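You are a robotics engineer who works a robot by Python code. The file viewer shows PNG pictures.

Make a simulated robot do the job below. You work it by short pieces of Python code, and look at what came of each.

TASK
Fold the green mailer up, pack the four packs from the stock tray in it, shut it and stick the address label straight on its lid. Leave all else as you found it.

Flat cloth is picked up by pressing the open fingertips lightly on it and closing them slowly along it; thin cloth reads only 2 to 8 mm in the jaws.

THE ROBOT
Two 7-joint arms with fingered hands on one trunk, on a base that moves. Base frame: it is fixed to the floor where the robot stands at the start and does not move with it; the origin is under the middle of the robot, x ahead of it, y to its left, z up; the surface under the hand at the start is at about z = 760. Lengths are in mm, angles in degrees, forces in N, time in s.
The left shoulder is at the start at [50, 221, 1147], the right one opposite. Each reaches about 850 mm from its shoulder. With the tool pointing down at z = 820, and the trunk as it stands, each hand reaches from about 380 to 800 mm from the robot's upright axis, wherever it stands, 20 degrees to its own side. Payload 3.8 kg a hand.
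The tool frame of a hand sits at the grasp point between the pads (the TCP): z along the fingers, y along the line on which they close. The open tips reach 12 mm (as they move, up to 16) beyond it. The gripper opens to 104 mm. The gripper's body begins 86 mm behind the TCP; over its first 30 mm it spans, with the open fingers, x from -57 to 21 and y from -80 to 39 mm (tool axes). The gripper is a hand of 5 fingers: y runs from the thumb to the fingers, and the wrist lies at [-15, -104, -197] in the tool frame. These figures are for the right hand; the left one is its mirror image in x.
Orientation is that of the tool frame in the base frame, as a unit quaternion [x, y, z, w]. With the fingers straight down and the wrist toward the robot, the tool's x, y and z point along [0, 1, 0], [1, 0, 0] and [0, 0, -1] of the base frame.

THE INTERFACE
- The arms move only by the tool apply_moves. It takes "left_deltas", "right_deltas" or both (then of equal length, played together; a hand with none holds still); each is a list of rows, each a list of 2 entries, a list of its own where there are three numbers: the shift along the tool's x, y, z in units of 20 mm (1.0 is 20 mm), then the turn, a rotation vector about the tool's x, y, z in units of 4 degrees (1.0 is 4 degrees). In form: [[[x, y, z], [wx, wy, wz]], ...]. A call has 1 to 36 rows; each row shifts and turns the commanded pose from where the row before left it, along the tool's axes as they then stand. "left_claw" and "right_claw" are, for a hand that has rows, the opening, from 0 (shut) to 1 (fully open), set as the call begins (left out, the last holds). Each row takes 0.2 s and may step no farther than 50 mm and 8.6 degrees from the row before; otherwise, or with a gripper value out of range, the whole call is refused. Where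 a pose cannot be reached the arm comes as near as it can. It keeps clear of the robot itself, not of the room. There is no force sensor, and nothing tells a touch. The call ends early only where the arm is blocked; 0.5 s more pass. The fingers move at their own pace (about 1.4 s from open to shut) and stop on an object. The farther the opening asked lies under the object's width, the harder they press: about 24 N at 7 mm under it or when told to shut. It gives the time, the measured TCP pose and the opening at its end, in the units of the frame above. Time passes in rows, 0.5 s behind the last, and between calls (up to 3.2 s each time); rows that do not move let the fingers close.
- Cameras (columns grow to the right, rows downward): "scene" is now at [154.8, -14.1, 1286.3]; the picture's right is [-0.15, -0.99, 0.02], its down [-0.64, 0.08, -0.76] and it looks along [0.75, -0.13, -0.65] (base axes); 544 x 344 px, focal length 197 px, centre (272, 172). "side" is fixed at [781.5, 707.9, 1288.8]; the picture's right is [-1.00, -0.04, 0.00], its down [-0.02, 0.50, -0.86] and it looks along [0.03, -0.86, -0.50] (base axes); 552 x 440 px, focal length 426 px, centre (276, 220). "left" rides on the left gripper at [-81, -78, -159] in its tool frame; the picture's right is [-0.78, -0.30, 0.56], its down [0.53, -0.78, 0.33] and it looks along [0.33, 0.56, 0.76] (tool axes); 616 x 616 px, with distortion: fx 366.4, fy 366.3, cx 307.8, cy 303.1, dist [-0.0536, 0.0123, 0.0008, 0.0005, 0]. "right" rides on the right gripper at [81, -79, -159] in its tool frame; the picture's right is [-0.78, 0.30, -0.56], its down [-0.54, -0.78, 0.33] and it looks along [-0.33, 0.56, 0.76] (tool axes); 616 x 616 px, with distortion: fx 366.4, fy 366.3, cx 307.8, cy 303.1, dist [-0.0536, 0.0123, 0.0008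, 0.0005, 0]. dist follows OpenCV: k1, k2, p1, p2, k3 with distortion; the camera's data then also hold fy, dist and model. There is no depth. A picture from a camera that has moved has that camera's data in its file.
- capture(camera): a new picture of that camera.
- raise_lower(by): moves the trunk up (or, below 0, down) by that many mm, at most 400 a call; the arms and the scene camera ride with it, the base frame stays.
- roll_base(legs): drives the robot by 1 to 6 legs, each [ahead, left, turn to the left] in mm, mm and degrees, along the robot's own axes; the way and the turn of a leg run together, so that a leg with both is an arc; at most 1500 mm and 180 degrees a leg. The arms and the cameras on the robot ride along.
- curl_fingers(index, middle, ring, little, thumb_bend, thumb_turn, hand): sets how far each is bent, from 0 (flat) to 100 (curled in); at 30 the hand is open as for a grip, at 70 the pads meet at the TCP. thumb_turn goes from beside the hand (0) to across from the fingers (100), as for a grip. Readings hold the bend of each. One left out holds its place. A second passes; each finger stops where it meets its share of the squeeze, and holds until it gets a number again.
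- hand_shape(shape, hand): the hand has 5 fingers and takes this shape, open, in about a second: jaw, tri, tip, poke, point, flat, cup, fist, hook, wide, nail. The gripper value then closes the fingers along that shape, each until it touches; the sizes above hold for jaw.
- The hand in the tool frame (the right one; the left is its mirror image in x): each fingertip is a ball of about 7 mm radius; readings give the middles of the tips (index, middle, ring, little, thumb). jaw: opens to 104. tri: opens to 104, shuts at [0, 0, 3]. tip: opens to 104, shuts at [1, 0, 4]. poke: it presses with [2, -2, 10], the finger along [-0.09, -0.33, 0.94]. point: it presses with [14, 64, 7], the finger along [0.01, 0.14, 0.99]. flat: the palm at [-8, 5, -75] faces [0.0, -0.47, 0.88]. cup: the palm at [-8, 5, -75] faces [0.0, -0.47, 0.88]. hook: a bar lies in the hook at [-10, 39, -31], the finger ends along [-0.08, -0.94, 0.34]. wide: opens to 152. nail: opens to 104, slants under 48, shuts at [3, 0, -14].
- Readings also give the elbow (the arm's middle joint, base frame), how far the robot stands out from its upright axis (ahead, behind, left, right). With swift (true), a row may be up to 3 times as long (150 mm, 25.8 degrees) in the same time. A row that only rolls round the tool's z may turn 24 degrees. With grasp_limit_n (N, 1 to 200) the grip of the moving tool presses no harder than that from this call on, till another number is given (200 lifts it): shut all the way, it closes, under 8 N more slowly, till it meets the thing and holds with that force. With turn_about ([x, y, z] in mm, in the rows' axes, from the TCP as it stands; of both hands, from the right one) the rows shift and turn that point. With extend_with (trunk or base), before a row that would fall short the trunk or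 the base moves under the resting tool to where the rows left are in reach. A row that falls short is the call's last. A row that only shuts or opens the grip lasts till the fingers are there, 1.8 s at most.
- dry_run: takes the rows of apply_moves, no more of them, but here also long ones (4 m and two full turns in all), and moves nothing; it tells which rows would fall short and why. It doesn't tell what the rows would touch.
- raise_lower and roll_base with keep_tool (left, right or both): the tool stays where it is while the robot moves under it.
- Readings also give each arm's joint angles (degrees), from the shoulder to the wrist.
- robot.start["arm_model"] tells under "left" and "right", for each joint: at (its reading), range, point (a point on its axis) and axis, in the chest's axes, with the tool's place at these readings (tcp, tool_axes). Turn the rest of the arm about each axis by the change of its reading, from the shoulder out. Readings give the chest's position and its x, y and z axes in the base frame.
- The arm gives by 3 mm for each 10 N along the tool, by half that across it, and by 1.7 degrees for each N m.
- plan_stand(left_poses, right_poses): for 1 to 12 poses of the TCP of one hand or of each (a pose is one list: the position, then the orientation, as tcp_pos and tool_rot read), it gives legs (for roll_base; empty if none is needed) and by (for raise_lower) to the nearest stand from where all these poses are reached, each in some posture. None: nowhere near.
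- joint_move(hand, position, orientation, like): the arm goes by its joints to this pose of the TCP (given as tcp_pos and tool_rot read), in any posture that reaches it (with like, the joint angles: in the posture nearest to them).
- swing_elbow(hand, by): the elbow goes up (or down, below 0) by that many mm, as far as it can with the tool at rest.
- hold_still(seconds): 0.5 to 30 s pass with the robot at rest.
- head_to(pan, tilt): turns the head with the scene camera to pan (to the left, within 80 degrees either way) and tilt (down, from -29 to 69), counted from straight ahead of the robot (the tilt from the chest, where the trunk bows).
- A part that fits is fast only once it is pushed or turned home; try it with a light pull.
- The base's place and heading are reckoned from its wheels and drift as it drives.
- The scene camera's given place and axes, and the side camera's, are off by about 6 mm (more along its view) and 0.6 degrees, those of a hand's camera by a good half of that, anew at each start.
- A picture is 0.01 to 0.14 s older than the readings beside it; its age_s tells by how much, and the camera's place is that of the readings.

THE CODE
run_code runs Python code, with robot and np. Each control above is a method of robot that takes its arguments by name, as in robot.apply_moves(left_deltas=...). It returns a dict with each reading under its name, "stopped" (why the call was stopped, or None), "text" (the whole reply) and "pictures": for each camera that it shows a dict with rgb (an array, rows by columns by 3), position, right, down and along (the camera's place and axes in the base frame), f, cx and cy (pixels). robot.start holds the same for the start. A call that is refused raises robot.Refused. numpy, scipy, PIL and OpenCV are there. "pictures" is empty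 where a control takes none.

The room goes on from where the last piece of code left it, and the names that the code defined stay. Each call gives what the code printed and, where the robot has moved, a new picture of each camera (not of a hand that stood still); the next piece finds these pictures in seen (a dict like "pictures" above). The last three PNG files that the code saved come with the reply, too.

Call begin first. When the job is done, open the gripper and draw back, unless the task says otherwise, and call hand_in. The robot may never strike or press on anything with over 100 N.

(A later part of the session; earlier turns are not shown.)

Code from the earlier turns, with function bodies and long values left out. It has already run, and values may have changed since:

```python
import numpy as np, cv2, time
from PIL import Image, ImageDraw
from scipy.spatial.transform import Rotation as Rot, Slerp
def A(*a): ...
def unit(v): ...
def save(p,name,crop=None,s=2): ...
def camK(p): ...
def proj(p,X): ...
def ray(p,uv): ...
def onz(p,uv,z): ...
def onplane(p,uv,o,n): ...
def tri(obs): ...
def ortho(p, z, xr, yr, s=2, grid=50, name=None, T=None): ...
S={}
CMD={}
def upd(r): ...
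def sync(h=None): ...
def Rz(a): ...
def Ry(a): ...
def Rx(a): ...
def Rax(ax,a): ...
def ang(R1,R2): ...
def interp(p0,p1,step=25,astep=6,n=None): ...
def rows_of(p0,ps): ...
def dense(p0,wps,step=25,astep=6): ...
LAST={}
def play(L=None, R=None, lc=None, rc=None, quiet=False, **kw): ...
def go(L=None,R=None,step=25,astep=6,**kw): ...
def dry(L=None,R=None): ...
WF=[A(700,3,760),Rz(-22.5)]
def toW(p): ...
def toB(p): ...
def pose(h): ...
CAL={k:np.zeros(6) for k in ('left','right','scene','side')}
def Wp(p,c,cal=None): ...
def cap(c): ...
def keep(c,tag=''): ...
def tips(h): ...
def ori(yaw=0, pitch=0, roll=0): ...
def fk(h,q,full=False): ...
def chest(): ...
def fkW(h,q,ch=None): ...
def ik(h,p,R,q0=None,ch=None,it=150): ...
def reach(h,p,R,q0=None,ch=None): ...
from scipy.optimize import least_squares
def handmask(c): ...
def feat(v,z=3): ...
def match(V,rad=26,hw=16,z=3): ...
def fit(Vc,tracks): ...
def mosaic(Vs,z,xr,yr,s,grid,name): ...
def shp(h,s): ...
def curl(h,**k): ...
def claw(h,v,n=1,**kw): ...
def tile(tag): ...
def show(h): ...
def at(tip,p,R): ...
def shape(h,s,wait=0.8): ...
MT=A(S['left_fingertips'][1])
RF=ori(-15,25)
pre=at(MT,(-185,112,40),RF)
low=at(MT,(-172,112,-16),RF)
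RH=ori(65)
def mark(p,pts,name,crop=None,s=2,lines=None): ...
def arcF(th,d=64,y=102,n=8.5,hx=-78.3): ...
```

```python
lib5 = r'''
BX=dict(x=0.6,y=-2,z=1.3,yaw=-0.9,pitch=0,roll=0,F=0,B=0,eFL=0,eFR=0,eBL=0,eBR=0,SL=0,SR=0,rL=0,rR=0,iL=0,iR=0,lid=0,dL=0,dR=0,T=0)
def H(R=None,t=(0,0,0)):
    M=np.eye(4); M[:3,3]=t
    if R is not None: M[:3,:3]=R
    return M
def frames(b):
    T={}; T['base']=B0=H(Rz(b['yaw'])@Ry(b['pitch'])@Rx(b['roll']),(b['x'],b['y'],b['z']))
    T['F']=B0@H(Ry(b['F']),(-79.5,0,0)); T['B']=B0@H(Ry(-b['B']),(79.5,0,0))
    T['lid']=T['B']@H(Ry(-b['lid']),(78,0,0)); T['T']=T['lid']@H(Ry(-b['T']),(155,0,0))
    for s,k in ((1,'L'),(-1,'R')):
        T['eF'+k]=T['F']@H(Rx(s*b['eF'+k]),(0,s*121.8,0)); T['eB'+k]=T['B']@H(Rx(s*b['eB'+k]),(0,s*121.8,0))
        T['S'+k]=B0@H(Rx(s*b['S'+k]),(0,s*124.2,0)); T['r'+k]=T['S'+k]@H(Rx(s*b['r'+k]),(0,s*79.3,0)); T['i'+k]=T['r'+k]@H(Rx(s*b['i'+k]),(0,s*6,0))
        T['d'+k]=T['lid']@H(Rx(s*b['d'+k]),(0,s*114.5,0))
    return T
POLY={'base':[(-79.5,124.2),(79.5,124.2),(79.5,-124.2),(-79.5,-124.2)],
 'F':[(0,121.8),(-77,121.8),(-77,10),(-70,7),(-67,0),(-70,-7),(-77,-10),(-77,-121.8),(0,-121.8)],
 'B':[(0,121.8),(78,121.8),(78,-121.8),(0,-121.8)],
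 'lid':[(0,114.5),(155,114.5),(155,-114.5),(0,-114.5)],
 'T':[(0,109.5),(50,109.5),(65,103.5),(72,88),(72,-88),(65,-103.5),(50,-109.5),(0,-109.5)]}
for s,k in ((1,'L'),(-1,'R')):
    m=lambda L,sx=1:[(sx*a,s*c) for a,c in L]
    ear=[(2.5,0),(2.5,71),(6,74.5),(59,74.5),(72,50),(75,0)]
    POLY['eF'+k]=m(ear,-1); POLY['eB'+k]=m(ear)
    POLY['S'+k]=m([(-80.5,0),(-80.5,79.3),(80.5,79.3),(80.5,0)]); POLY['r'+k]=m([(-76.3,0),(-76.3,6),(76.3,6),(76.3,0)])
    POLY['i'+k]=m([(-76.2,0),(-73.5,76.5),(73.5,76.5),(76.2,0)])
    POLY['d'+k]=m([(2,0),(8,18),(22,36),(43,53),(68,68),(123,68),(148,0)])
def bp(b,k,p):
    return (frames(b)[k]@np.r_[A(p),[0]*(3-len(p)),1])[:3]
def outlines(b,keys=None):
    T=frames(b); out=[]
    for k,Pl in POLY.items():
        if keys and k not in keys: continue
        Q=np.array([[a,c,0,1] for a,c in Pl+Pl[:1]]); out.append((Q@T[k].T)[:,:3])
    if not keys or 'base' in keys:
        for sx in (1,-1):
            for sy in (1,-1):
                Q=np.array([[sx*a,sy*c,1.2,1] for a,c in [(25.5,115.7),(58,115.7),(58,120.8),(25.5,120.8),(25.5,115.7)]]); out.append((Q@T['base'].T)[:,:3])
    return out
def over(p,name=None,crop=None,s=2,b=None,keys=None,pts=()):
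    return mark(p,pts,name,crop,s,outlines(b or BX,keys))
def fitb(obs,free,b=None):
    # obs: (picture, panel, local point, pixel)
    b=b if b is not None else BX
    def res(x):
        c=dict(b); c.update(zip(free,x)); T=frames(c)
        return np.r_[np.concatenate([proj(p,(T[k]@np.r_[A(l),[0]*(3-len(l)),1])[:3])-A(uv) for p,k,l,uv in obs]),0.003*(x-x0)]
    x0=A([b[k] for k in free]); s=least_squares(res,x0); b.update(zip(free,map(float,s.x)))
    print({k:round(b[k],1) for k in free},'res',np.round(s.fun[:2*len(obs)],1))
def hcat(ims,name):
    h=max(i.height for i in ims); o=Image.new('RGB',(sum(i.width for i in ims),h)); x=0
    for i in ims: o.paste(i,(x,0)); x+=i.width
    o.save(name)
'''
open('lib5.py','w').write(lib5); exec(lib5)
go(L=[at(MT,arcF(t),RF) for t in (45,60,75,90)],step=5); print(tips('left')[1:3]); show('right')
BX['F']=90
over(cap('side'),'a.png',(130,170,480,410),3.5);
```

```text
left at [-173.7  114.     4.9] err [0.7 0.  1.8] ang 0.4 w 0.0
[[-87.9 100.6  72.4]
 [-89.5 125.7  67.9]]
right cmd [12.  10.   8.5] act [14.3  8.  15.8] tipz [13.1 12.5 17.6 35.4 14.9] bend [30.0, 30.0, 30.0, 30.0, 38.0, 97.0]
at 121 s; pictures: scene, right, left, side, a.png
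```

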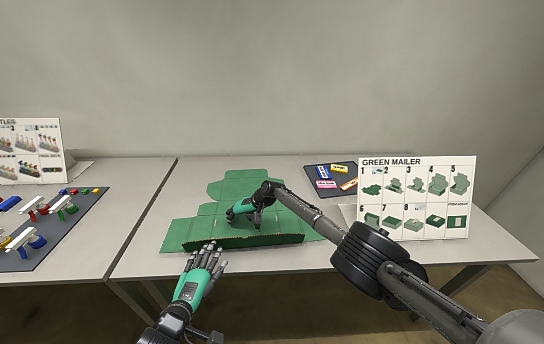

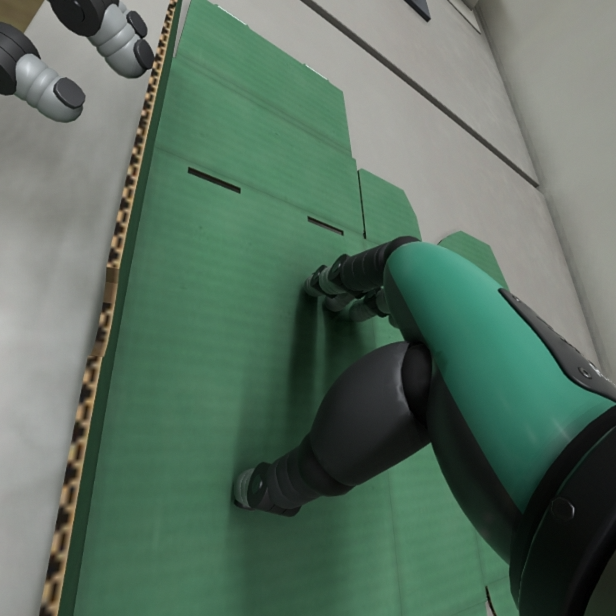

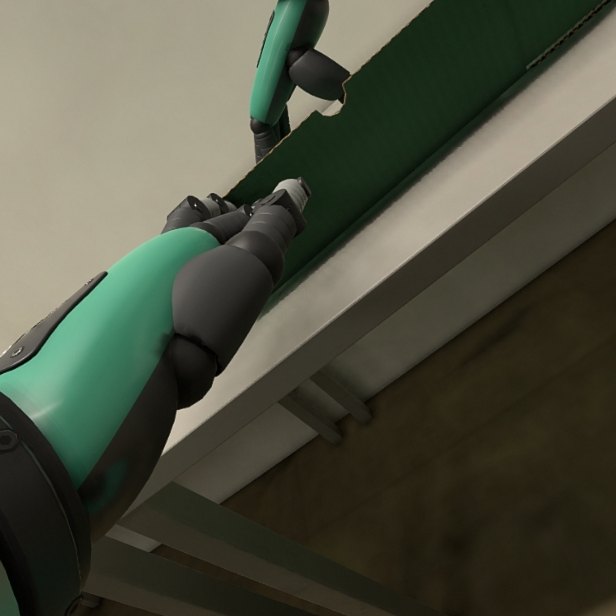

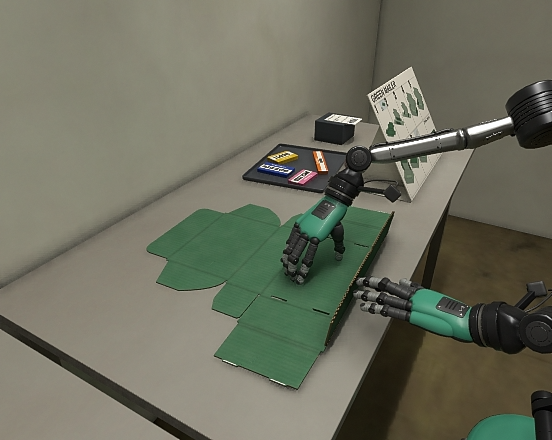

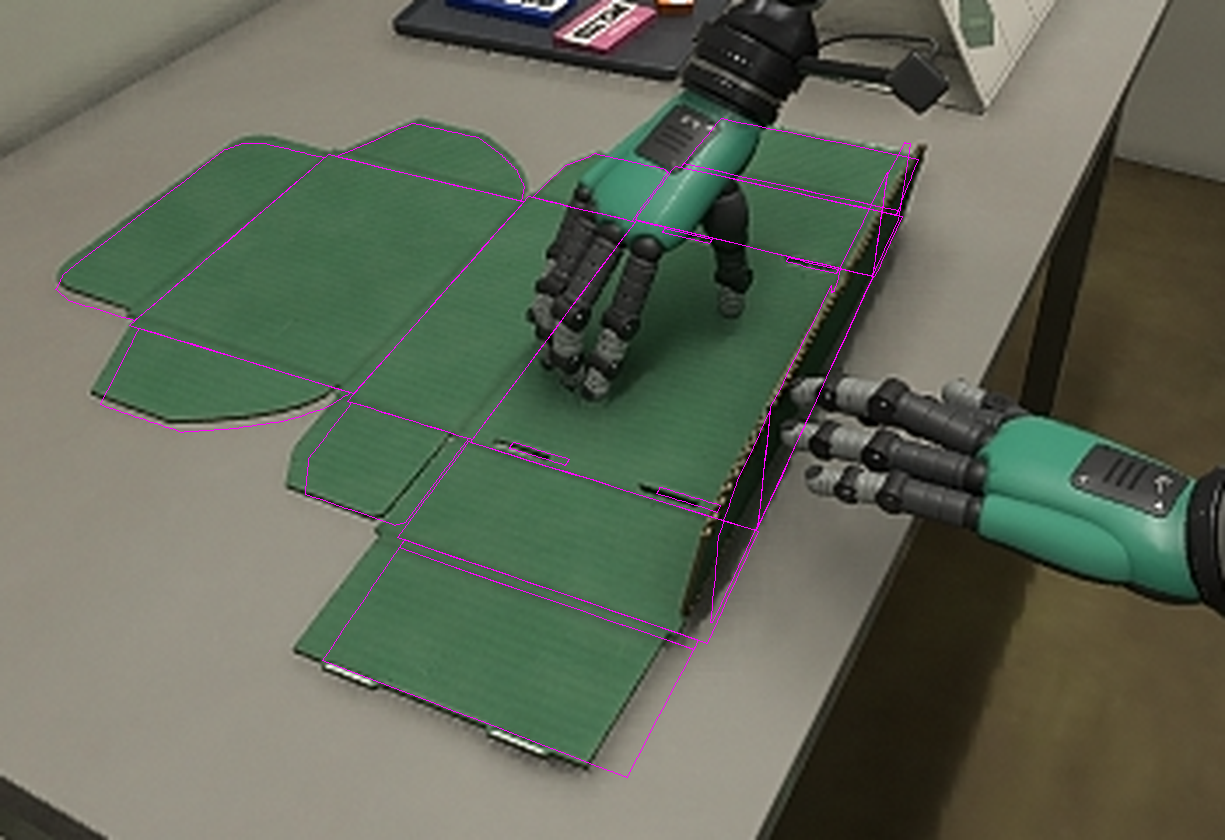

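```python
lib6 = r'''
from scipy.ndimage import map_coordinates
from matplotlib.path import Path as _P
''' if False else r'''
from scipy.ndimage import map_coordinates
def inpoly(pts,poly):
    poly=A(poly); x,y=pts[:,0],pts[:,1]; c=np.zeros(len(pts),bool)
    for (x1,y1),(x2,y2) in zip(poly,np.roll(poly,-1,0)):
        if y1==y2: continue
        c^=((y1>y)!=(y2>y))&(x<(x2-x1)*(y-y1)/(y2-y1)+x1)
    return c
SAMP={}
for k,Pl in POLY.items():
    E=[]; Q=A(Pl)
    segs=list(zip(Q,np.roll(Q,-1,0)))
    if k=='base':
        segs=[]
        for sx in (1,-1):
            for sy in (1,-1):
                segs+=[(A(sx*25.5,sy*118.2-2.5),A(sx*25.5,sy*118.2+2.5)),(A(sx*58,sy*118.2-2.5),A(sx*58,sy*118.2+2.5)),(A(sx*27,sy*115.7),A(sx*56,sy*115.7)),(A(sx*27,sy*120.8),A(sx*56,sy*120.8))]
    for a,c in segs:
        n=max(1,int(np.linalg.norm(c-a)/5))
        for t in (np.arange(n)+.5)/n: E.append(np.r_[a+(c-a)*t,unit(c-a)])
    SAMP[k]=np.array(E)
def prep(p):
    im=p['rgb'].astype(np.float32); g=(im[...,1]-0.5*im[...,0]-0.5*im[...,2])/(im.sum(-1)+25)
    l=np.log(im.mean(-1)+12)
    hsv=cv2.cvtColor(p['rgb'],cv2.COLOR_RGB2HSV)
    gm=(hsv[...,0]>48)&(hsv[...,0]<76)&(hsv[...,1]>65)
    gm=cv2.morphologyEx(gm.astype(np.uint8),cv2.MORPH_OPEN,np.ones((3,3),np.uint8))
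    near=cv2.dilate(gm,np.ones((5,5),np.uint8))
    return cv2.GaussianBlur(g*7,(0,0),0.8),cv2.GaussianBlur(l,(0,0),0.8),near
def vis(p,T,keys):
    out=[]; c=A(p['position'])
    for k in keys:
        E=SAMP[k]; X=np.c_[E[:,:2],np.zeros(len(E))]@T[k][:3,:3].T+T[k][:3,3]; ok=np.ones(len(E),bool)
        for k2 in POLY:
            if k2==k: continue
            R2,t2=T[k2][:3,:3],T[k2][:3,3]; cl=(c-t2)@R2; Xl=(X-t2)@R2
            den=cl[2]-Xl[:,2]; den[np.abs(den)<1e-6]=1e-6; t=cl[2]/den
            hit=cl+(Xl-cl)*t[:,None]
            ok&=~((t>0)&(t<1)&(np.abs(Xl[:,2])>2)&inpoly(hit,POLY[k2]))
        uv=proj(p,X); h,w=p['rgb'].shape[:2]
        ok&=(uv[:,0]>6)&(uv[:,0]<w-7)&(uv[:,1]>6)&(uv[:,1]<h-7)
        out.append((k,E[ok]))
    return out
def pts_of(p,T,VV,nrm=False):
    X=np.concatenate([np.c_[E[:,:2],np.zeros(len(E))]@T[k][:3,:3].T+T[k][:3,3] for k,E in VV]); uv=proj(p,X)
    if not nrm: return uv
    D=np.concatenate([np.c_[E[:,2:],np.zeros(len(E))]@T[k][:3,:3].T for k,E in VV]); d=proj(p,X+D)-uv
    d/=np.linalg.norm(d,axis=1,keepdims=True)+1e-9
    return uv,np.c_[-d[:,1],d[:,0]]
def edgeresp(F,uv,n,offs):
    P_=uv[:,None,:]+n[:,None,:]*offs[None,:,None]; r=0
    for im in F[:2]:
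        a=map_coordinates(im,[P_[...,1]+n[:,None,1],P_[...,0]+n[:,None,0]],order=1,mode='nearest'); c=map_coordinates(im,[P_[...,1]-n[:,None,1],P_[...,0]-n[:,None,0]],order=1,mode='nearest')
        r=r+(a-c)**2
    return np.sqrt(r)*map_coordinates(F[2],[P_[...,1],P_[...,0]],order=0,mode='nearest')
def scan(ps,key,vals,keys,b=None):
    b=b if b is not None else BX; Fs=[prep(p) for p in ps]; sc=[]
    for v in vals:
        c=dict(b); c[key]=v; T=frames(c); s=0
        for p,F in zip(ps,Fs):
            VV=vis(p,T,keys)
            if sum(len(E) for _,E in VV)==0: continue
            uv,n=pts_of(p,T,VV,True); s+=np.minimum(edgeresp(F,uv,n,A([-1.5,0,1.5])).max(1),0.5).sum()
        sc.append(s)
    b[key]=float(vals[int(np.argmax(sc))]); return b[key]
def track(ps,free,keys=None,b=None,rads=(10,6,3,3),quiet=False):
    b=b if b is not None else BX; keys=keys or list(POLY); Fs=[prep(p) for p in ps]
    for rad in rads:
        T=frames(b); M=[]
        for p,F in zip(ps,Fs):
            VV=vis(p,T,keys)
            if sum(len(E) for _,E in VV)==0: continue
            uv,n=pts_of(p,T,VV,True); rr=rad*(1.5 if 'dist' in p else 1); offs=np.arange(-rr,rr+.1,0.5)
            r=edgeresp(F,uv,n,offs); rw=r*(1-0.4*(offs/rr)**2); j=rw.argmax(1); w=np.minimum(r[np.arange(len(j)),j],0.5)/0.5; w[w<0.2]=0
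            M.append((p,VV,uv+n*offs[j][:,None],n,w*(0.7 if 'dist' in p else 1)))
        x0=A([b[k] for k in free])
        def res(x):
            c=dict(b); c.update(zip(free,x)); T=frames(c)
            return np.r_[np.concatenate([((pts_of(p,T,VV)-tg)*n).sum(1)*w for p,VV,tg,n,w in M]),0.1*(x-x0)]
        s=least_squares(res,x0,loss='cauchy',f_scale=max(0.8,rad/4),max_nfev=15); b.update(zip(free,map(float,s.x)))
    if not quiet: print({k:round(b[k],1) for k in free})
'''
open('lib6.py','w').write(lib6); exec(lib6)
POSE=['x','y','yaw']; POSE6=['x','y','z','yaw','pitch','roll']
ps=[cap('side'),cap('right')]
BX.update(x=5,yaw=-2.5); scan(ps,'F',np.arange(60,110,2),['F']); track(ps,POSE6+['F','eFL','eFR'],['base','F','eFL','eFR','SL','SR','iL','iR','eBL','eBR'])
i1=over(ps[0],None,(130,170,480,410),2.2)
go(L=at(MT,(-150,102,52),RF),step=10); show('right')
ps=[cap('side'),cap('right')]
BX.update(z=1.3,pitch=0,roll=0); scan(ps,'F',np.arange(20,110,2),['F']); track(ps,POSE+['F','eFL','eFR'])
hcat([i1,over(ps[0],None,(130,170,480,410),2.2)],'a.png')
```

```text
{'x': 4.4, 'y': 0.9, 'z': 1.2, 'yaw': -3.2, 'pitch': -0.3, 'roll': -0.2, 'F': 84.9, 'eFL': -0.3, 'eFR': 0.7}
left at [-236.8  115.   -10.3] err [ 0.8  1.  -0.1] ang 0.2 w 0.0
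right cmd [12.  10.   8.5] act [13.2  8.2 13.7] tipz [11.4  9.8 15.9 33.6 11.3] bend [30.0, 30.0, 30.0, 30.0, 35.0, 97.0]
{'x': 6.4, 'y': 0.2, 'yaw': -2.8, 'F': 55.3, 'eFL': 1.0, 'eFR': 0.2}
at 126 s; pictures: scene, right, left, side, a.png
```

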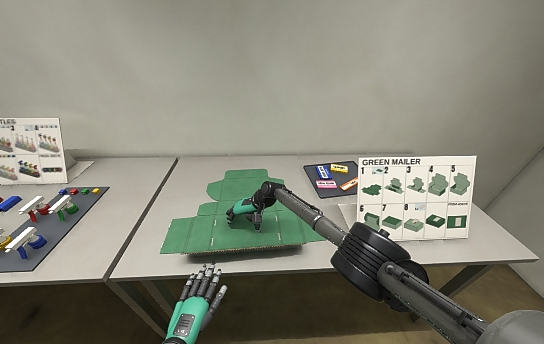

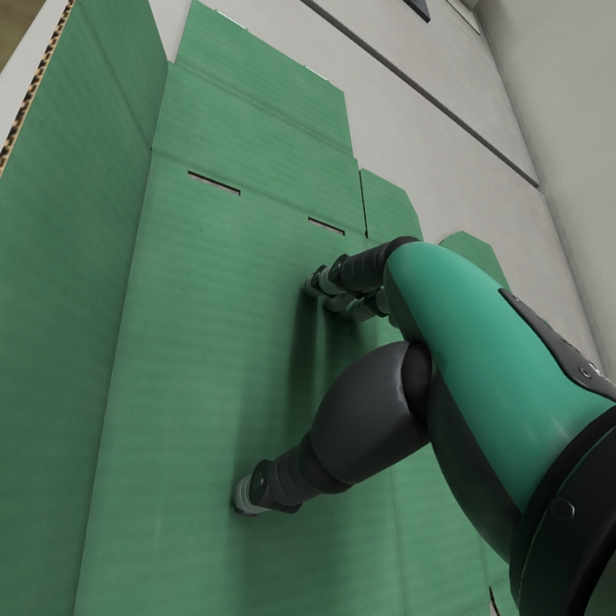

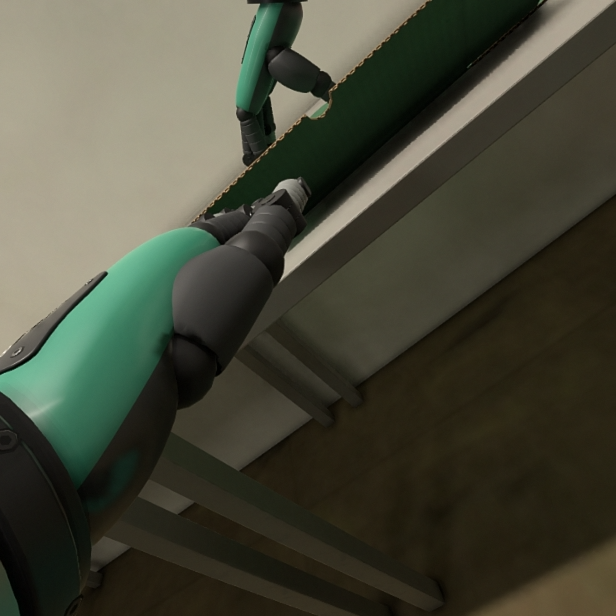

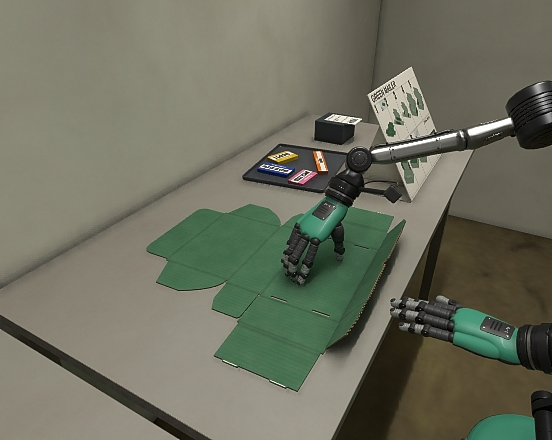

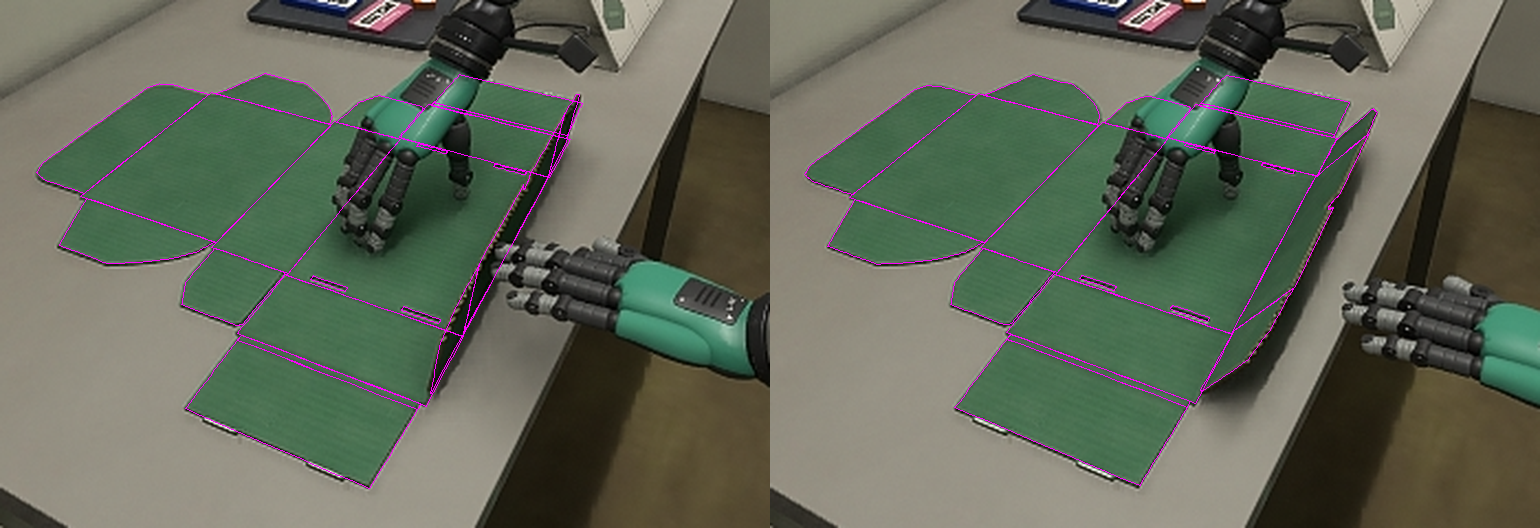

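```python
lib7=r'''
WF0=[A(700,3,760),Rz(-22.5)]
def Wp(p,c,cal=None):
    q=dict(p); cal=CAL[c] if cal is None else cal; F=WF0 if c=='side' else WF
    _,_,R,pos=camK(p); R=R@F[1]; pos=(pos-F[0])@F[1]
    pos=pos+cal[:3]@R
    R=Rot.from_rotvec(np.radians(cal[3:])).as_matrix()@R
    q['position']=pos; q['right'],q['down'],q['along']=R
    return q
def redrift(bnew,bold):
    # the box, which has not moved, is seen at bnew instead of bold: shift the robot's work frame
    Rd=Rz(bnew['yaw']-bold['yaw']); t=A(bnew['x'],bnew['y'],0)-Rd@A(bold['x'],bold['y'],0)
    WF[0]=WF[0]+WF[1]@t; WF[1]=WF[1]@Rd
    for h in CMD: CMD[h]=(Rd.T@(CMD[h][0]-t),Rd.T@CMD[h][1])
    print('drift',t,bnew['yaw']-bold['yaw'])
def sync(h=None):
    for k in ([h] if h else ['left','right']): CMD[k]=pose(k)
def drive(legs=None,by=None):
    old={h:(pose(h),CMD[h]) for h in CMD}
    if by: upd(robot.raise_lower(by=by))
    if legs: upd(robot.roll_base(legs=legs))
    sync(); print('robot',toW(list(S['robot x, y, heading'][:2])+[760])[:2],S['robot x, y, heading'][2]+22.5,'chest',chest()[0],'L',pose('left')[0],'R',pose('right')[0],S['stands out'],S['trunk travel left (down, up)'])
'''
open('lib7.py','w').write(lib7); exec(lib7)
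go(R=[(A(12,10,40),RH),(A(0,-20,120),RH),(A(-90,-150,210),ori(10,-5))],L=[(A(-230,140,60),ori(-15,15)),(A(-150,170,150),ori(-10,5)),(A(-90,170,210),ori(-10,-5))])
shape('left','jaw')
ps=[cap('left'),cap('right'),cap('side')]; track(ps[:2],POSE+['F']); b0=dict(BX); track(ps[2:],POSE+['F'],b=dict(BX))
drive([[110,0,0]],-70)
ps=[cap('left'),cap('right')]; b1=dict(BX); track(ps,POSE,b=b1)
print(chest())
```

```text
left at [-87.7 171.8 211.4] err [2.3 1.8 1.4] ang 0.4 w 0.0
right at [ -88.2 -151.   211.1] err [ 1.8 -1.   1.1] ang 0.3 w 97.2
left jaw [[-6.1, 58.6, 2.7], [11.9, 59.1, 3.0], [28.5, 59.9, 0.2], [43.0, 56.2, -18.2], [-0.2, -60.9, 1.4]]
{'x': 6.4, 'y': 1.2, 'yaw': -2.9, 'F': 56.8}
{'x': 6.2, 'y': 1.7, 'yaw': -2.8, 'F': 55.8}
robot [-471.1   -4. ] -0.1999999999999993 chest [-462.9   -1.8  392.4] L [ 26.7 169.9 140.2] R [  26.9 -153.5  140.8] [586.0, 383.0, 409.0, 466.0] [-225.0, 231.0]
{'x': 7.0, 'y': 1.9, 'yaw': -2.8}
(array([-462.9,   -1.8,  392.4]), array([[ 1. ,  0. ,  0.1],
       [-0. ,  1. , -0. ],
       [-0.1,  0. ,  1. ]]))
at 138 s; pictures: scene, right, left, side
```

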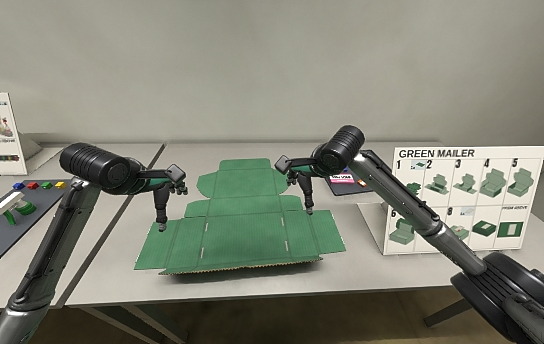

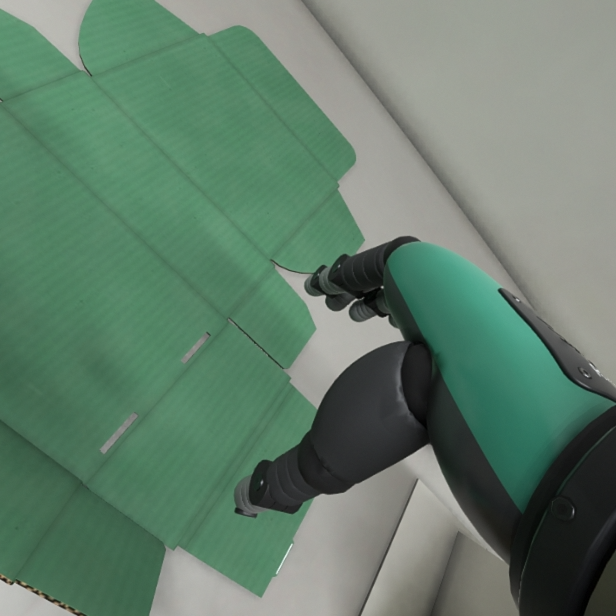

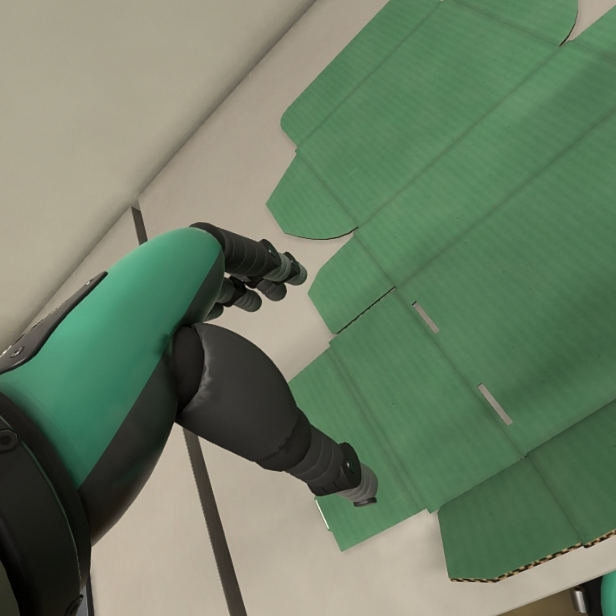

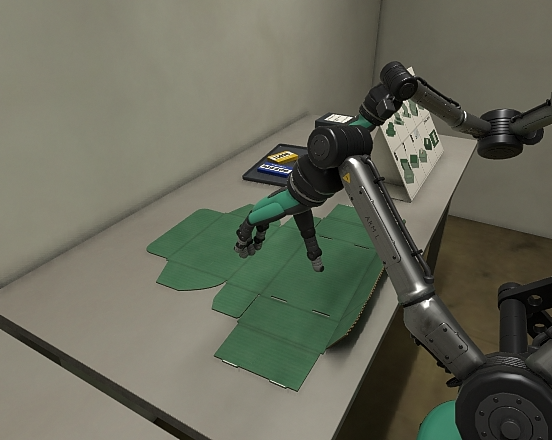

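```python
redrift(b1,b0)
shape('right','jaw')
upd(robot.swing_elbow(hand='left',by=100)); print(toW(S['left_elbow']),toW(S['right_elbow']),S['left_joint angles'])
upd(robot.head_to(pan=0,tilt=69))
save(cap('scene'),'a.png',None,2)
```

```text
drift [0.6 0.6 0. ] 0.12719146182236551
right jaw [[5.5, 58.4, 3.3], [-11.1, 59.1, 3.9], [-28.3, 59.1, -1.1], [-42.6, 56.8, -18.8], [-0.5, -59.0, 1.4]]
[-273.4  429.   247.8] [-271.4 -390.2  207.1] [49.5, 50.3, -41.5, 118.8, 46.1, -84.5, 39.4]
at 145 s; pictures: scene, side, a.png
```

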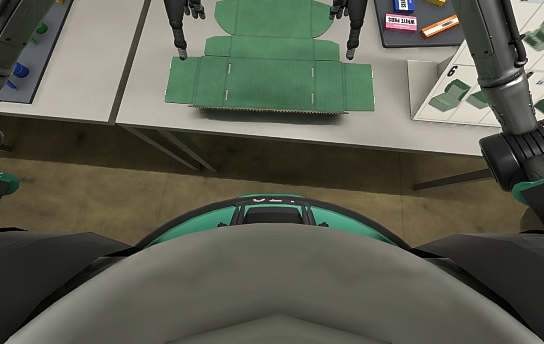

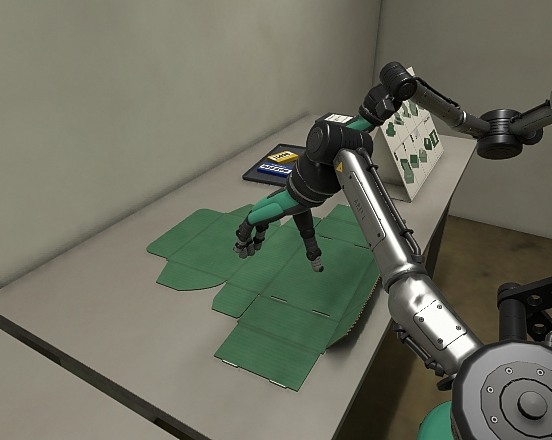

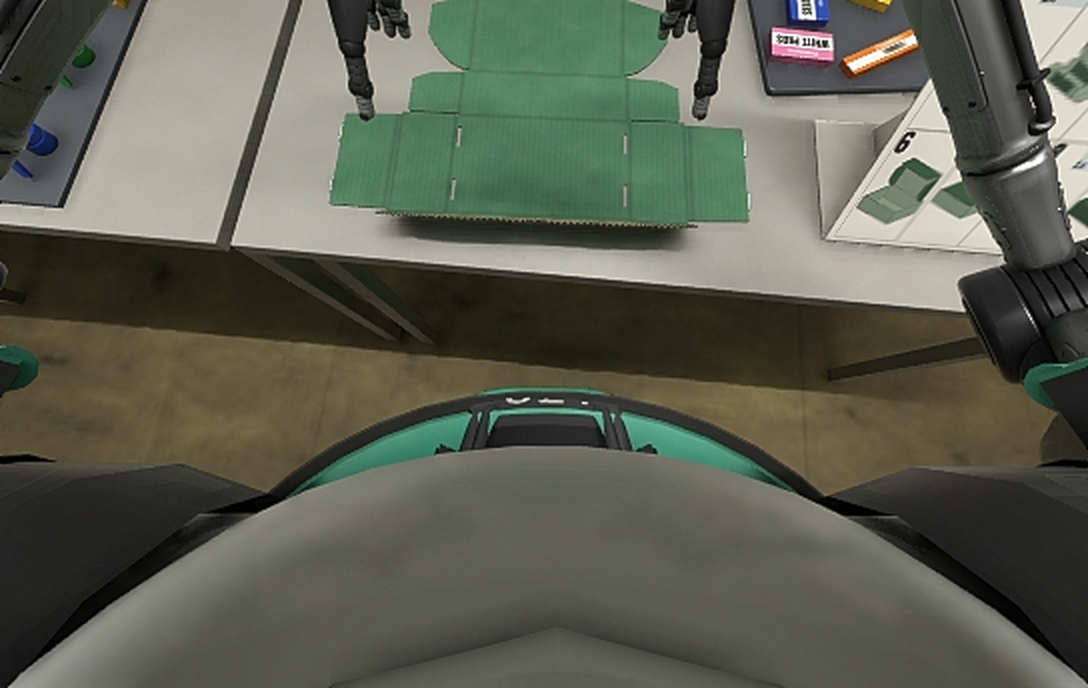

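```python
print('leg',onz(cap('scene'),(217,171),-760))
go(L=(A(-30,170,200),ori(-10,-5)),R=(A(-30,-150,200),ori(10,-5)),quiet=True)
drive([[20,60,0],[0,0,-20]],-45)
upd(robot.head_to(pan=12,tilt=48))
go(L=(A(-10,170,170),ori(-10,-15)),R=(A(-60,-150,170),ori(10,-5)))
ps=[cap('left'),cap('right')]; b1=dict(BX); track(ps,POSE,b=b1)
PT=A(-14,62,2)
for p_,o in [((222,92,85),ori(-85,50)),((160,100,135),ori(-85,45)),((90,105,152),ori(-85,40)),((0,105,130),ori(-85,35))]:
    reach('left',*at(PT,p_,o))
JT=A(-11,59,4)
for p_,o in [((-100,0,56),ori(0,10)),((-125,0,34),ori(0,10))]: reach('right',*at(JT,p_,o))
reach('right',(30,0,14),ori(60));reach('right',(0,-245,14),ori(0));
```

```text
leg [ -72.4  348.6 -760. ]
robot [-453.4   58.6] -20.4 chest [-430.3   51.1  344.6] L [ 21.2  67.5 156.7] R [ -89.7 -231.   156.3] [526.0, 368.0, 519.0, 462.0] [-180.0, 276.0]
left at [-10.8 170.8 170.6] err [-0.8  0.8  0.6] ang 0.2 w 96.2
right at [ -60.8 -151.8  172.1] err [-0.8 -1.8  2.1] ang 0.1 w 97.2
{'x': 6.8, 'y': -0.2, 'yaw': -3.3}
left [232.3 134.4  38.8] err 0.1 q [  56.   42.  -36.   36.  145.  -80. -105.] elbow [-85. 351. 187.] wrist [228. 353.  86.]
left [170.  146.3  92.6] err 0.0 q [ 42.  66. -39.  76. 158. -62. -98.] elbow [-141.  455.  230.] wrist [166. 360. 158.]
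left [ 99.7 154.8 113.7] err 26.1 q [ 140.   95. -144.  107.  161.  -45.  -94.] elbow [-205.  514.  309.] wrist [ 72. 359. 224.]
left [  9.4 158.   96.1] err 0.1 q [ 109.  103. -120.  119.  161.  -43. -100.] elbow [-249.  528.  314.] wrist [  7. 357. 198.]
right [-158.8   11.    49.7] err 0.0 q [  45.   22.  -84.  141.   -8. -103.   66.] elbow [-354. -303.  100.] wrist [-296.   -4.  226.]
right [-183.8   11.    27.7] err 4.3 q [  49.   24.  -93.  141.  -10. -103.   74.] elbow [-345. -314.  112.] wrist [-318.    1.  203.]
right [30.  0. 14.] err 0.0 q [ 58.  12. -58.  89.  59. -71. -22.] elbow [-275. -281.  146.] wrist [ -9. -98. 211.]
right [   0. -245.   14.] err 0.2 q [ 42.  40. -40. 112.  35. -72.  26.] elbow [-403. -380.  141.] wrist [-104. -260.  211.]
at 157 s; pictures: scene, right, left, side
```

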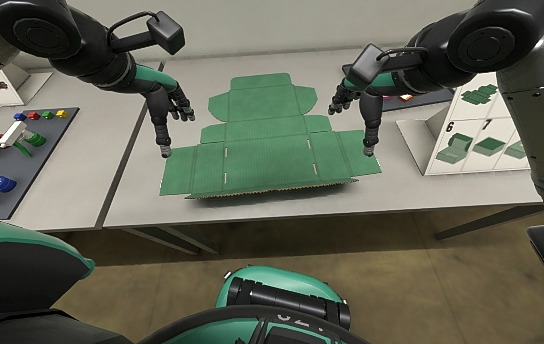

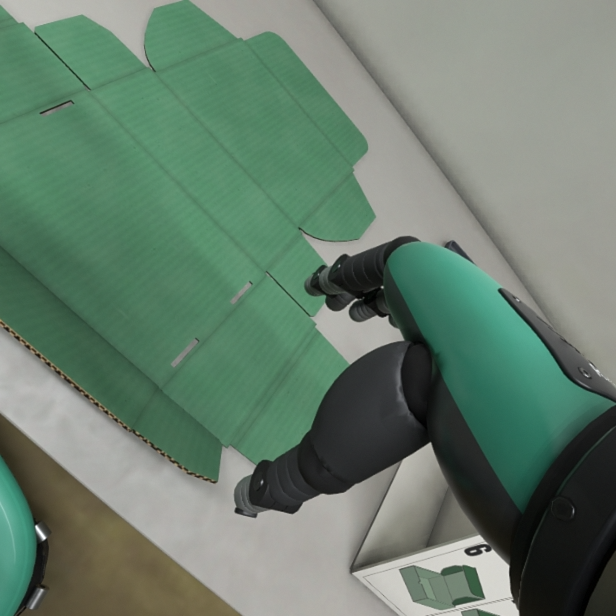

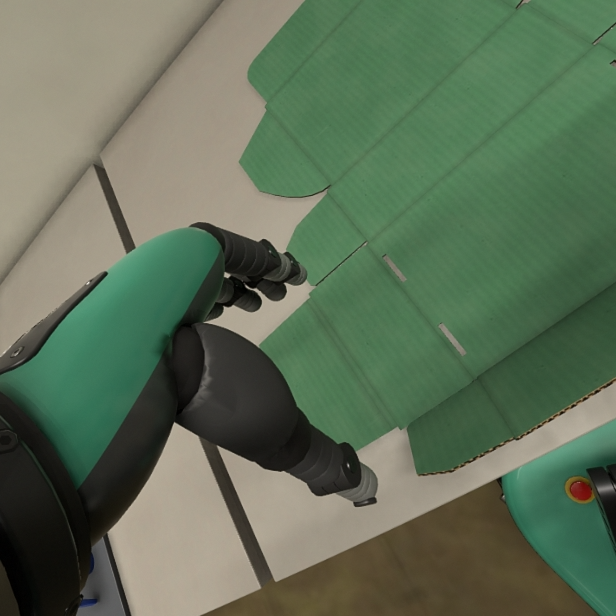

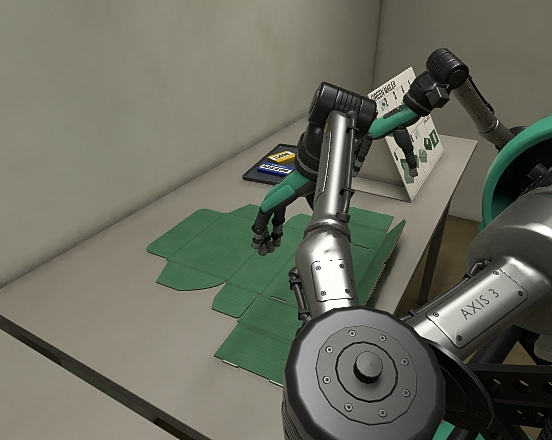

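```python
redrift(b1,BX)
def Bw(p,b=None):
    b=b or BX; return Rz(b['yaw'])@A(p)+A(b['x'],b['y'],0)
def Bo(*o): return Rz(BX['yaw'])@ori(*o)
IR=A(6,58.5,3.3)
def tipF(th,d=58,y=0,n=8.3):
    t=np.radians(th); return Bw((-79.5-d*np.cos(t)+n*np.sin(t),y,1.3+d*np.sin(t)+n*np.cos(t)))
Rt=ori(35,5)
W_=[at(IR,tipF(66)+A(0,0,50),Rt),at(IR,tipF(66),Rt)]+[at(IR,tipF(t),Rt) for t in (56,48,40,32,24)]
Lw=[(A(120,260,170),ori(-50,10))]
dry(R=W_,L=Lw*len(W_) if False else None)
go(L=Lw); shape('left','point')
go(R=W_[:2]); go(R=W_[2:],step=4)
```

```text
drift [ 0.4 -1.4  0. ] -0.36929234377880293
every row is in reach
right fingertips at the last pose, as now bent (base frame): [[589.0, 57.0, 793.0], [594.0, 41.0, 792.0], [597.0, 24.0, 796.0], [597.0, 8.0, 814.0], [476.0, 26.0, 784.0]]
left at [117.1 260.1 170.6] err [-2.9  0.1  0.6] ang 0.6 w 96.2
left point [[-14.0, 63.5, -1.1], [10.0, -7.6, -56.5], [25.3, -10.0, -62.5], [37.2, -10.1, -67.4], [-17.6, 31.3, -27.3]]
right at [-133.8  -34.5   54. ] err [-0.3 -2.  -1.9] ang 0.2 w 97.2
right at [-167.1  -29.4   29.8] err [-0.1  1.3 -0.9] ang 0.3 w 95.4
at 169 s; pictures: scene, right, left, side
```

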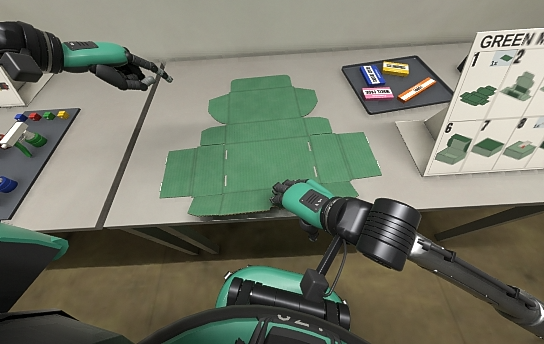

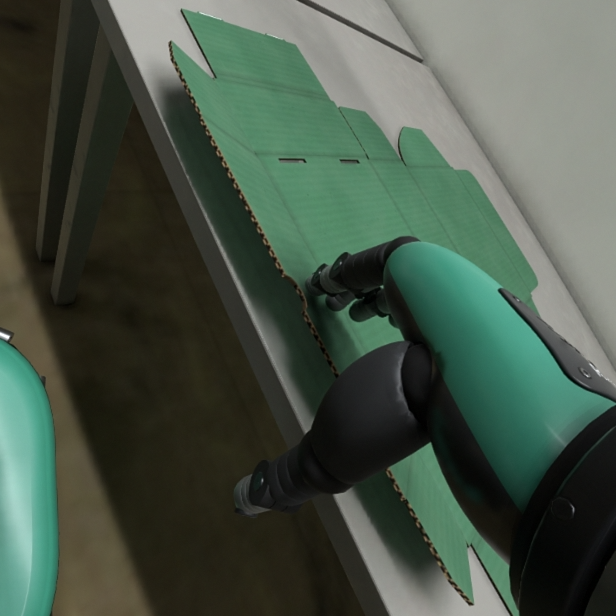

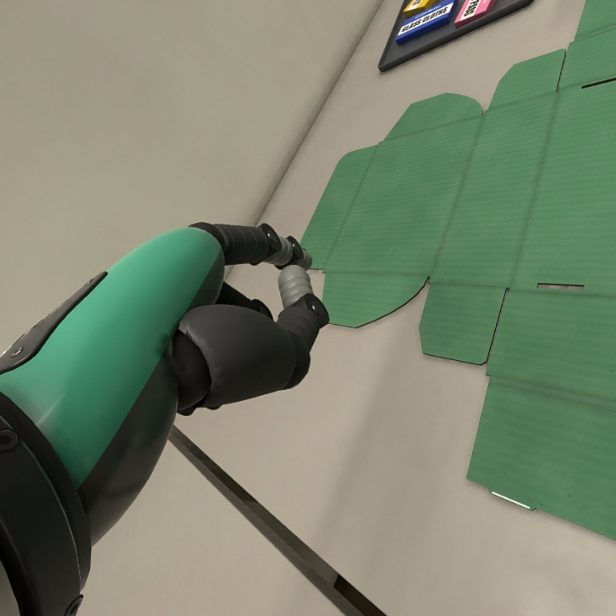

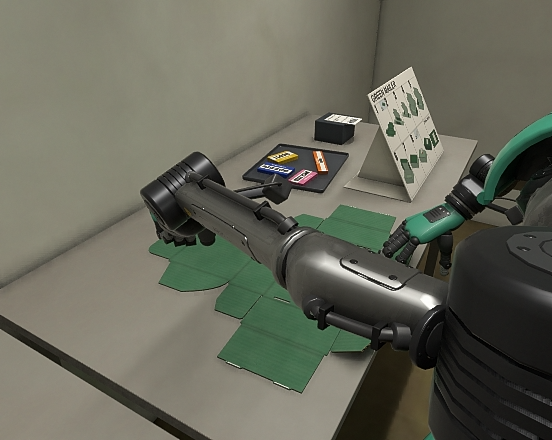

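```python
ps=[cap('left'),cap('right'),cap('scene'),cap('side')]
scan(ps,'F',np.arange(10,60,2),['F','eFL','eFR']); track(ps,POSE6+['F','B','lid'])
print(bp(BX,'T',(72,0)),bp(BX,'dL',(95,68)),bp(BX,'eBL',(40,74)),tips('right')[0])
hcat([over(ps[0],None,(280,0,616,540),1.3),over(ps[2],None,(140,50,400,240),3)],'a.png')
```

```text
{'x': -3.3, 'y': 1.0, 'z': 2.2, 'yaw': -2.5, 'pitch': -0.9, 'roll': -0.2, 'F': 28.3, 'B': -2.0, 'lid': 1.2}
[380.8 -15.7   2. ] [256.8 172.4   1.4] [124.6 191.4   2. ] [-122.1    9.6   32.1]
at 172 s; pictures: a.png
```

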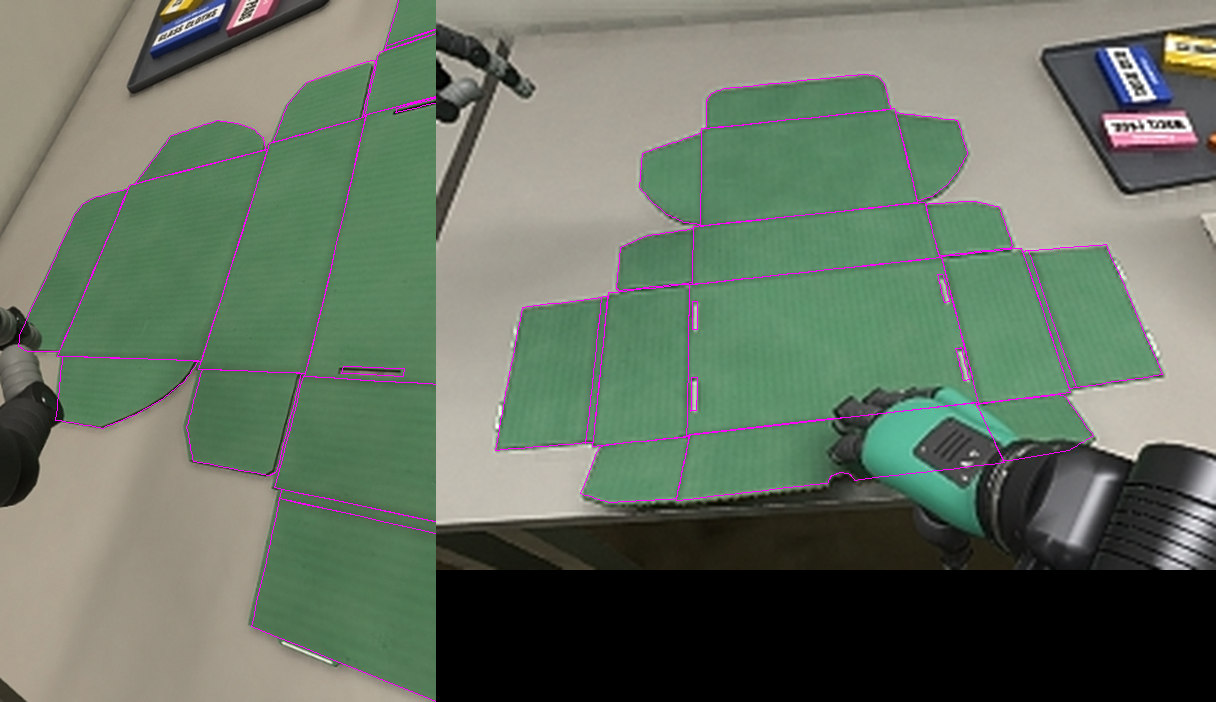

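```python
go(R=[at(IR,tipF(t),Rt) for t in (35,50,66)]+[at(IR,tipF(70)+A(0,0,45),Rt)],step=8)
shape('right','jaw')
ps=[cap('left'),cap('right'),cap('scene'),cap('side')]
BX.update(z=1.3,pitch=0,roll=0,B=0,lid=0)
scan(ps,'F',np.arange(10,70,2),['F','eFL','eFR']); track(ps,POSE+['F'])
for p_,o in [((-103,8,50),(0,20)),((-85,8,160),(0,35))]: reach('right',Bw(p_),Bo(*o))
```

```text
right at [-167.3  -29.7   29.6] err [-28.1   3.8 -72.2] ang 0.2 w 94.0
right jaw [[5.9, 59.7, 1.8], [-11.1, 59.1, 3.9], [-28.3, 59.1, -1.1], [-42.6, 56.8, -18.8], [-0.5, -59.0, 1.4]]
{'x': -9.1, 'y': -2.1, 'yaw': -1.6, 'F': 31.0}
right [-111.8    8.8   50. ] err 0.0 q [ 23.  19. -71. 135. -28. -87.  51.] elbow [-429. -259.   60.] wrist [-278.   -2.  200.]
right [-93.8   8.3 160. ] err 5.7 q [ 41.  15. -77. 141. -32. -96.  54.] elbow [-349. -269.   88.] wrist [-290.    6.  261.]
at 177 s; pictures: scene, side
```

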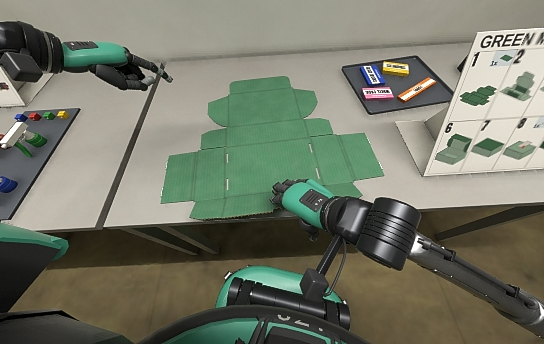

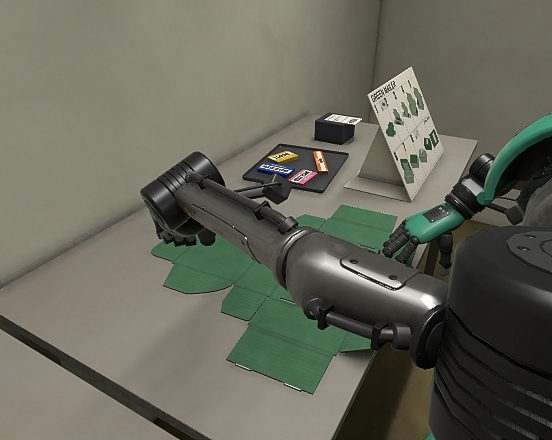

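```python
t=LAST['r']['text']; print(t[:1500]); print(LAST['r'].keys())
```

```text
clock: 174.7
left_tcp_pos: [909.0, 196.5, 930.7]
left_tool_rot: [0.985, 0.15, 0.014, 0.089]
left_width: 0.1
left_shape: point
left_bend: [28.0, 100.0, 100.0, 100.0, 98.0, 87.0]
left_fingertips: [[-14.0, 63.5, -1.1], [10.0, -7.6, -56.5], [25.3, -10.0, -62.5], [37.2, -10.1, -67.4], [-17.6, 31.3, -27.3]]
left_joint angles: [58.1, 107.3, -52.7, 115.6, 121.1, -36.9, -30.7]
left_elbow: [672.2, 581.3, 1153.1]
right_tcp_pos: [534.8, 39.2, 789.6]
right_tool_rot: [0.627, 0.778, 0.035, 0.026]
right_width: 94.0
right_shape: jaw
right_bend: [36.0, 30.0, 30.0, 30.0, 35.0, 97.0]
right_fingertips: [[6.4, 50.0, 4.1], [-11.1, 59.1, 3.9], [-28.3, 59.1, -1.1], [-42.6, 56.8, -18.8], [-0.5, -59.0, 1.4]]
right_joint angles: [31.9, 41.6, -59.4, 143.8, 25.4, -71.7, 22.7]
right_elbow: [150.7, -170.7, 879.8]
right hand out of reach, approached as far as the arm can: row 1 (row 1: joint 4 at its end (1 is at the shoulder); short by 4.0 mm and 0.0 degrees)
right joints allow a turn about the tool's z of: [0.0, -230.0]
trunk travel left (down, up): [-180.0, 276.0]
robot x, y, heading: [303.8, 230.1, -42.9]
stands out: [527.0, 368.0, 570.0, 462.0]
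chest position: [322.6, 213.0, 1104.7]
chest axes: [[0.7159, -0.6693, -0.1987], [0.6829, 0.7305, 0.0], [0.1452, -0.1357, 0.9801]]
head pan, tilt: [12.0, 48.0]
dict_keys(['stopped', 'text', 'clock', 'left_tcp_pos', 'left_tool_rot', 'left_width', 'left_shape', 'left_bend', 'left_fingertips', 'left_joint angles', 'left_elbow', 'right_tcp_pos', 'right_tool_rot', 'right_width', 'right_shape', 'right_bend', 'right_fingertips', 'right_joint angles', 'right_elbow', 'right hand out of reach, approached as far as the arm can', "right joints allow a turn about the tool's z of", 'trunk travel left (down, up)', 'robot x, y, heading', 'stands out', 'chest position', 'chest axes', 'head pan, tilt', 'pictures'])
at 177 s; pictures: none, as the robot has not moved
```

```python
lib8=r'''
class Short(Exception): pass
def play(L=None,R=None,lc=None,rc=None,quiet=False,**kw):
    n=max(len(L or []),len(R or []))
    if L is not None and len(L)<n: L=L+[L[-1] if L else CMD['left']]*(n-len(L))
    if R is not None and len(R)<n: R=R+[R[-1] if R else CMD['right']]*(n-len(R))
    i=0; r=None
    while i<n:
        j=min(n,i+36); a=dict(kw)
        if L is not None:
            a['left_deltas']=rows_of(CMD['left'],L[i:j])
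            if lc is not None: a['left_claw']=lc
        if R is not None:
            a['right_deltas']=rows_of(CMD['right'],R[i:j])
            if rc is not None: a['right_claw']=rc
        r=upd(robot.apply_moves(**a)); LAST['r']=r
        if L is not None: CMD['left']=L[j-1]
        if R is not None: CMD['right']=R[j-1]
        extra=[k for k in r if k not in robot.start and k not in('pictures','text')]
        bad=bool(r.get('stopped')) or any(('reach' in k or 'short' in k or 'block' in k) for k in extra)
        for k in extra: print('  !',k,r[k])
        for h,W in (('left',L),('right',R)):
            if W is None: continue
            p=pose(h); e=p[0]-CMD[h][0]
            if not quiet or bad: print(h,'at',p[0],'err',e,'ang %.1f'%ang(p[1],CMD[h][1]),'w',S[h+'_width'],'q',np.round(S[h+'_joint angles']).astype(int))
        if bad:
            for h,W in (('left',L),('right',R)):
                if W is not None: sync(h)
            raise Short(r.get('stopped') or 'fell short')
        i=j
    return r
def dry(L=None,R=None):
    a={}
    if L: a['left_deltas']=rows_of(CMD['left'],L)
    if R: a['right_deltas']=rows_of(CMD['right'],R)
    t=robot.dry_run(**a)['text']; t='\n'.join(l for l in t.split('\n') if 'fingertips' not in l); print(t[:700]); return 'every row' in t
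'''
open('lib8.py','w').write(lib8); exec(lib8)
sync('right')
p0,R0=CMD['right']
go(R=[(p0+A(10,4,8),R0),(p0+A(40,10,38),R0),(p0+A(70,25,75),R0)],step=6)
shape('right','jaw')
ps=[cap('left'),cap('right'),cap('scene'),cap('side')]
scan(ps,'F',np.arange(10,70,2),['F','eFL','eFR']); track(ps,POSE+['F'])
```

```text
! right joints allow a turn about the tool's z of [50.0, -210.0]
right at [-100.8   -4.7  106.2] err [-3.4 -0.1  1.8] ang 0.0 w 97.2 q [ 47  24 -55 134  36 -86  23]
right jaw [[5.5, 58.7, 2.8], [-11.1, 59.1, 3.9], [-28.3, 59.1, -1.1], [-42.6, 56.8, -18.8], [-0.5, -59.0, 1.4]]
{'x': -12.8, 'y': -3.5, 'yaw': -1.2, 'F': 32.8}
at 186 s; pictures: scene, right, side
```

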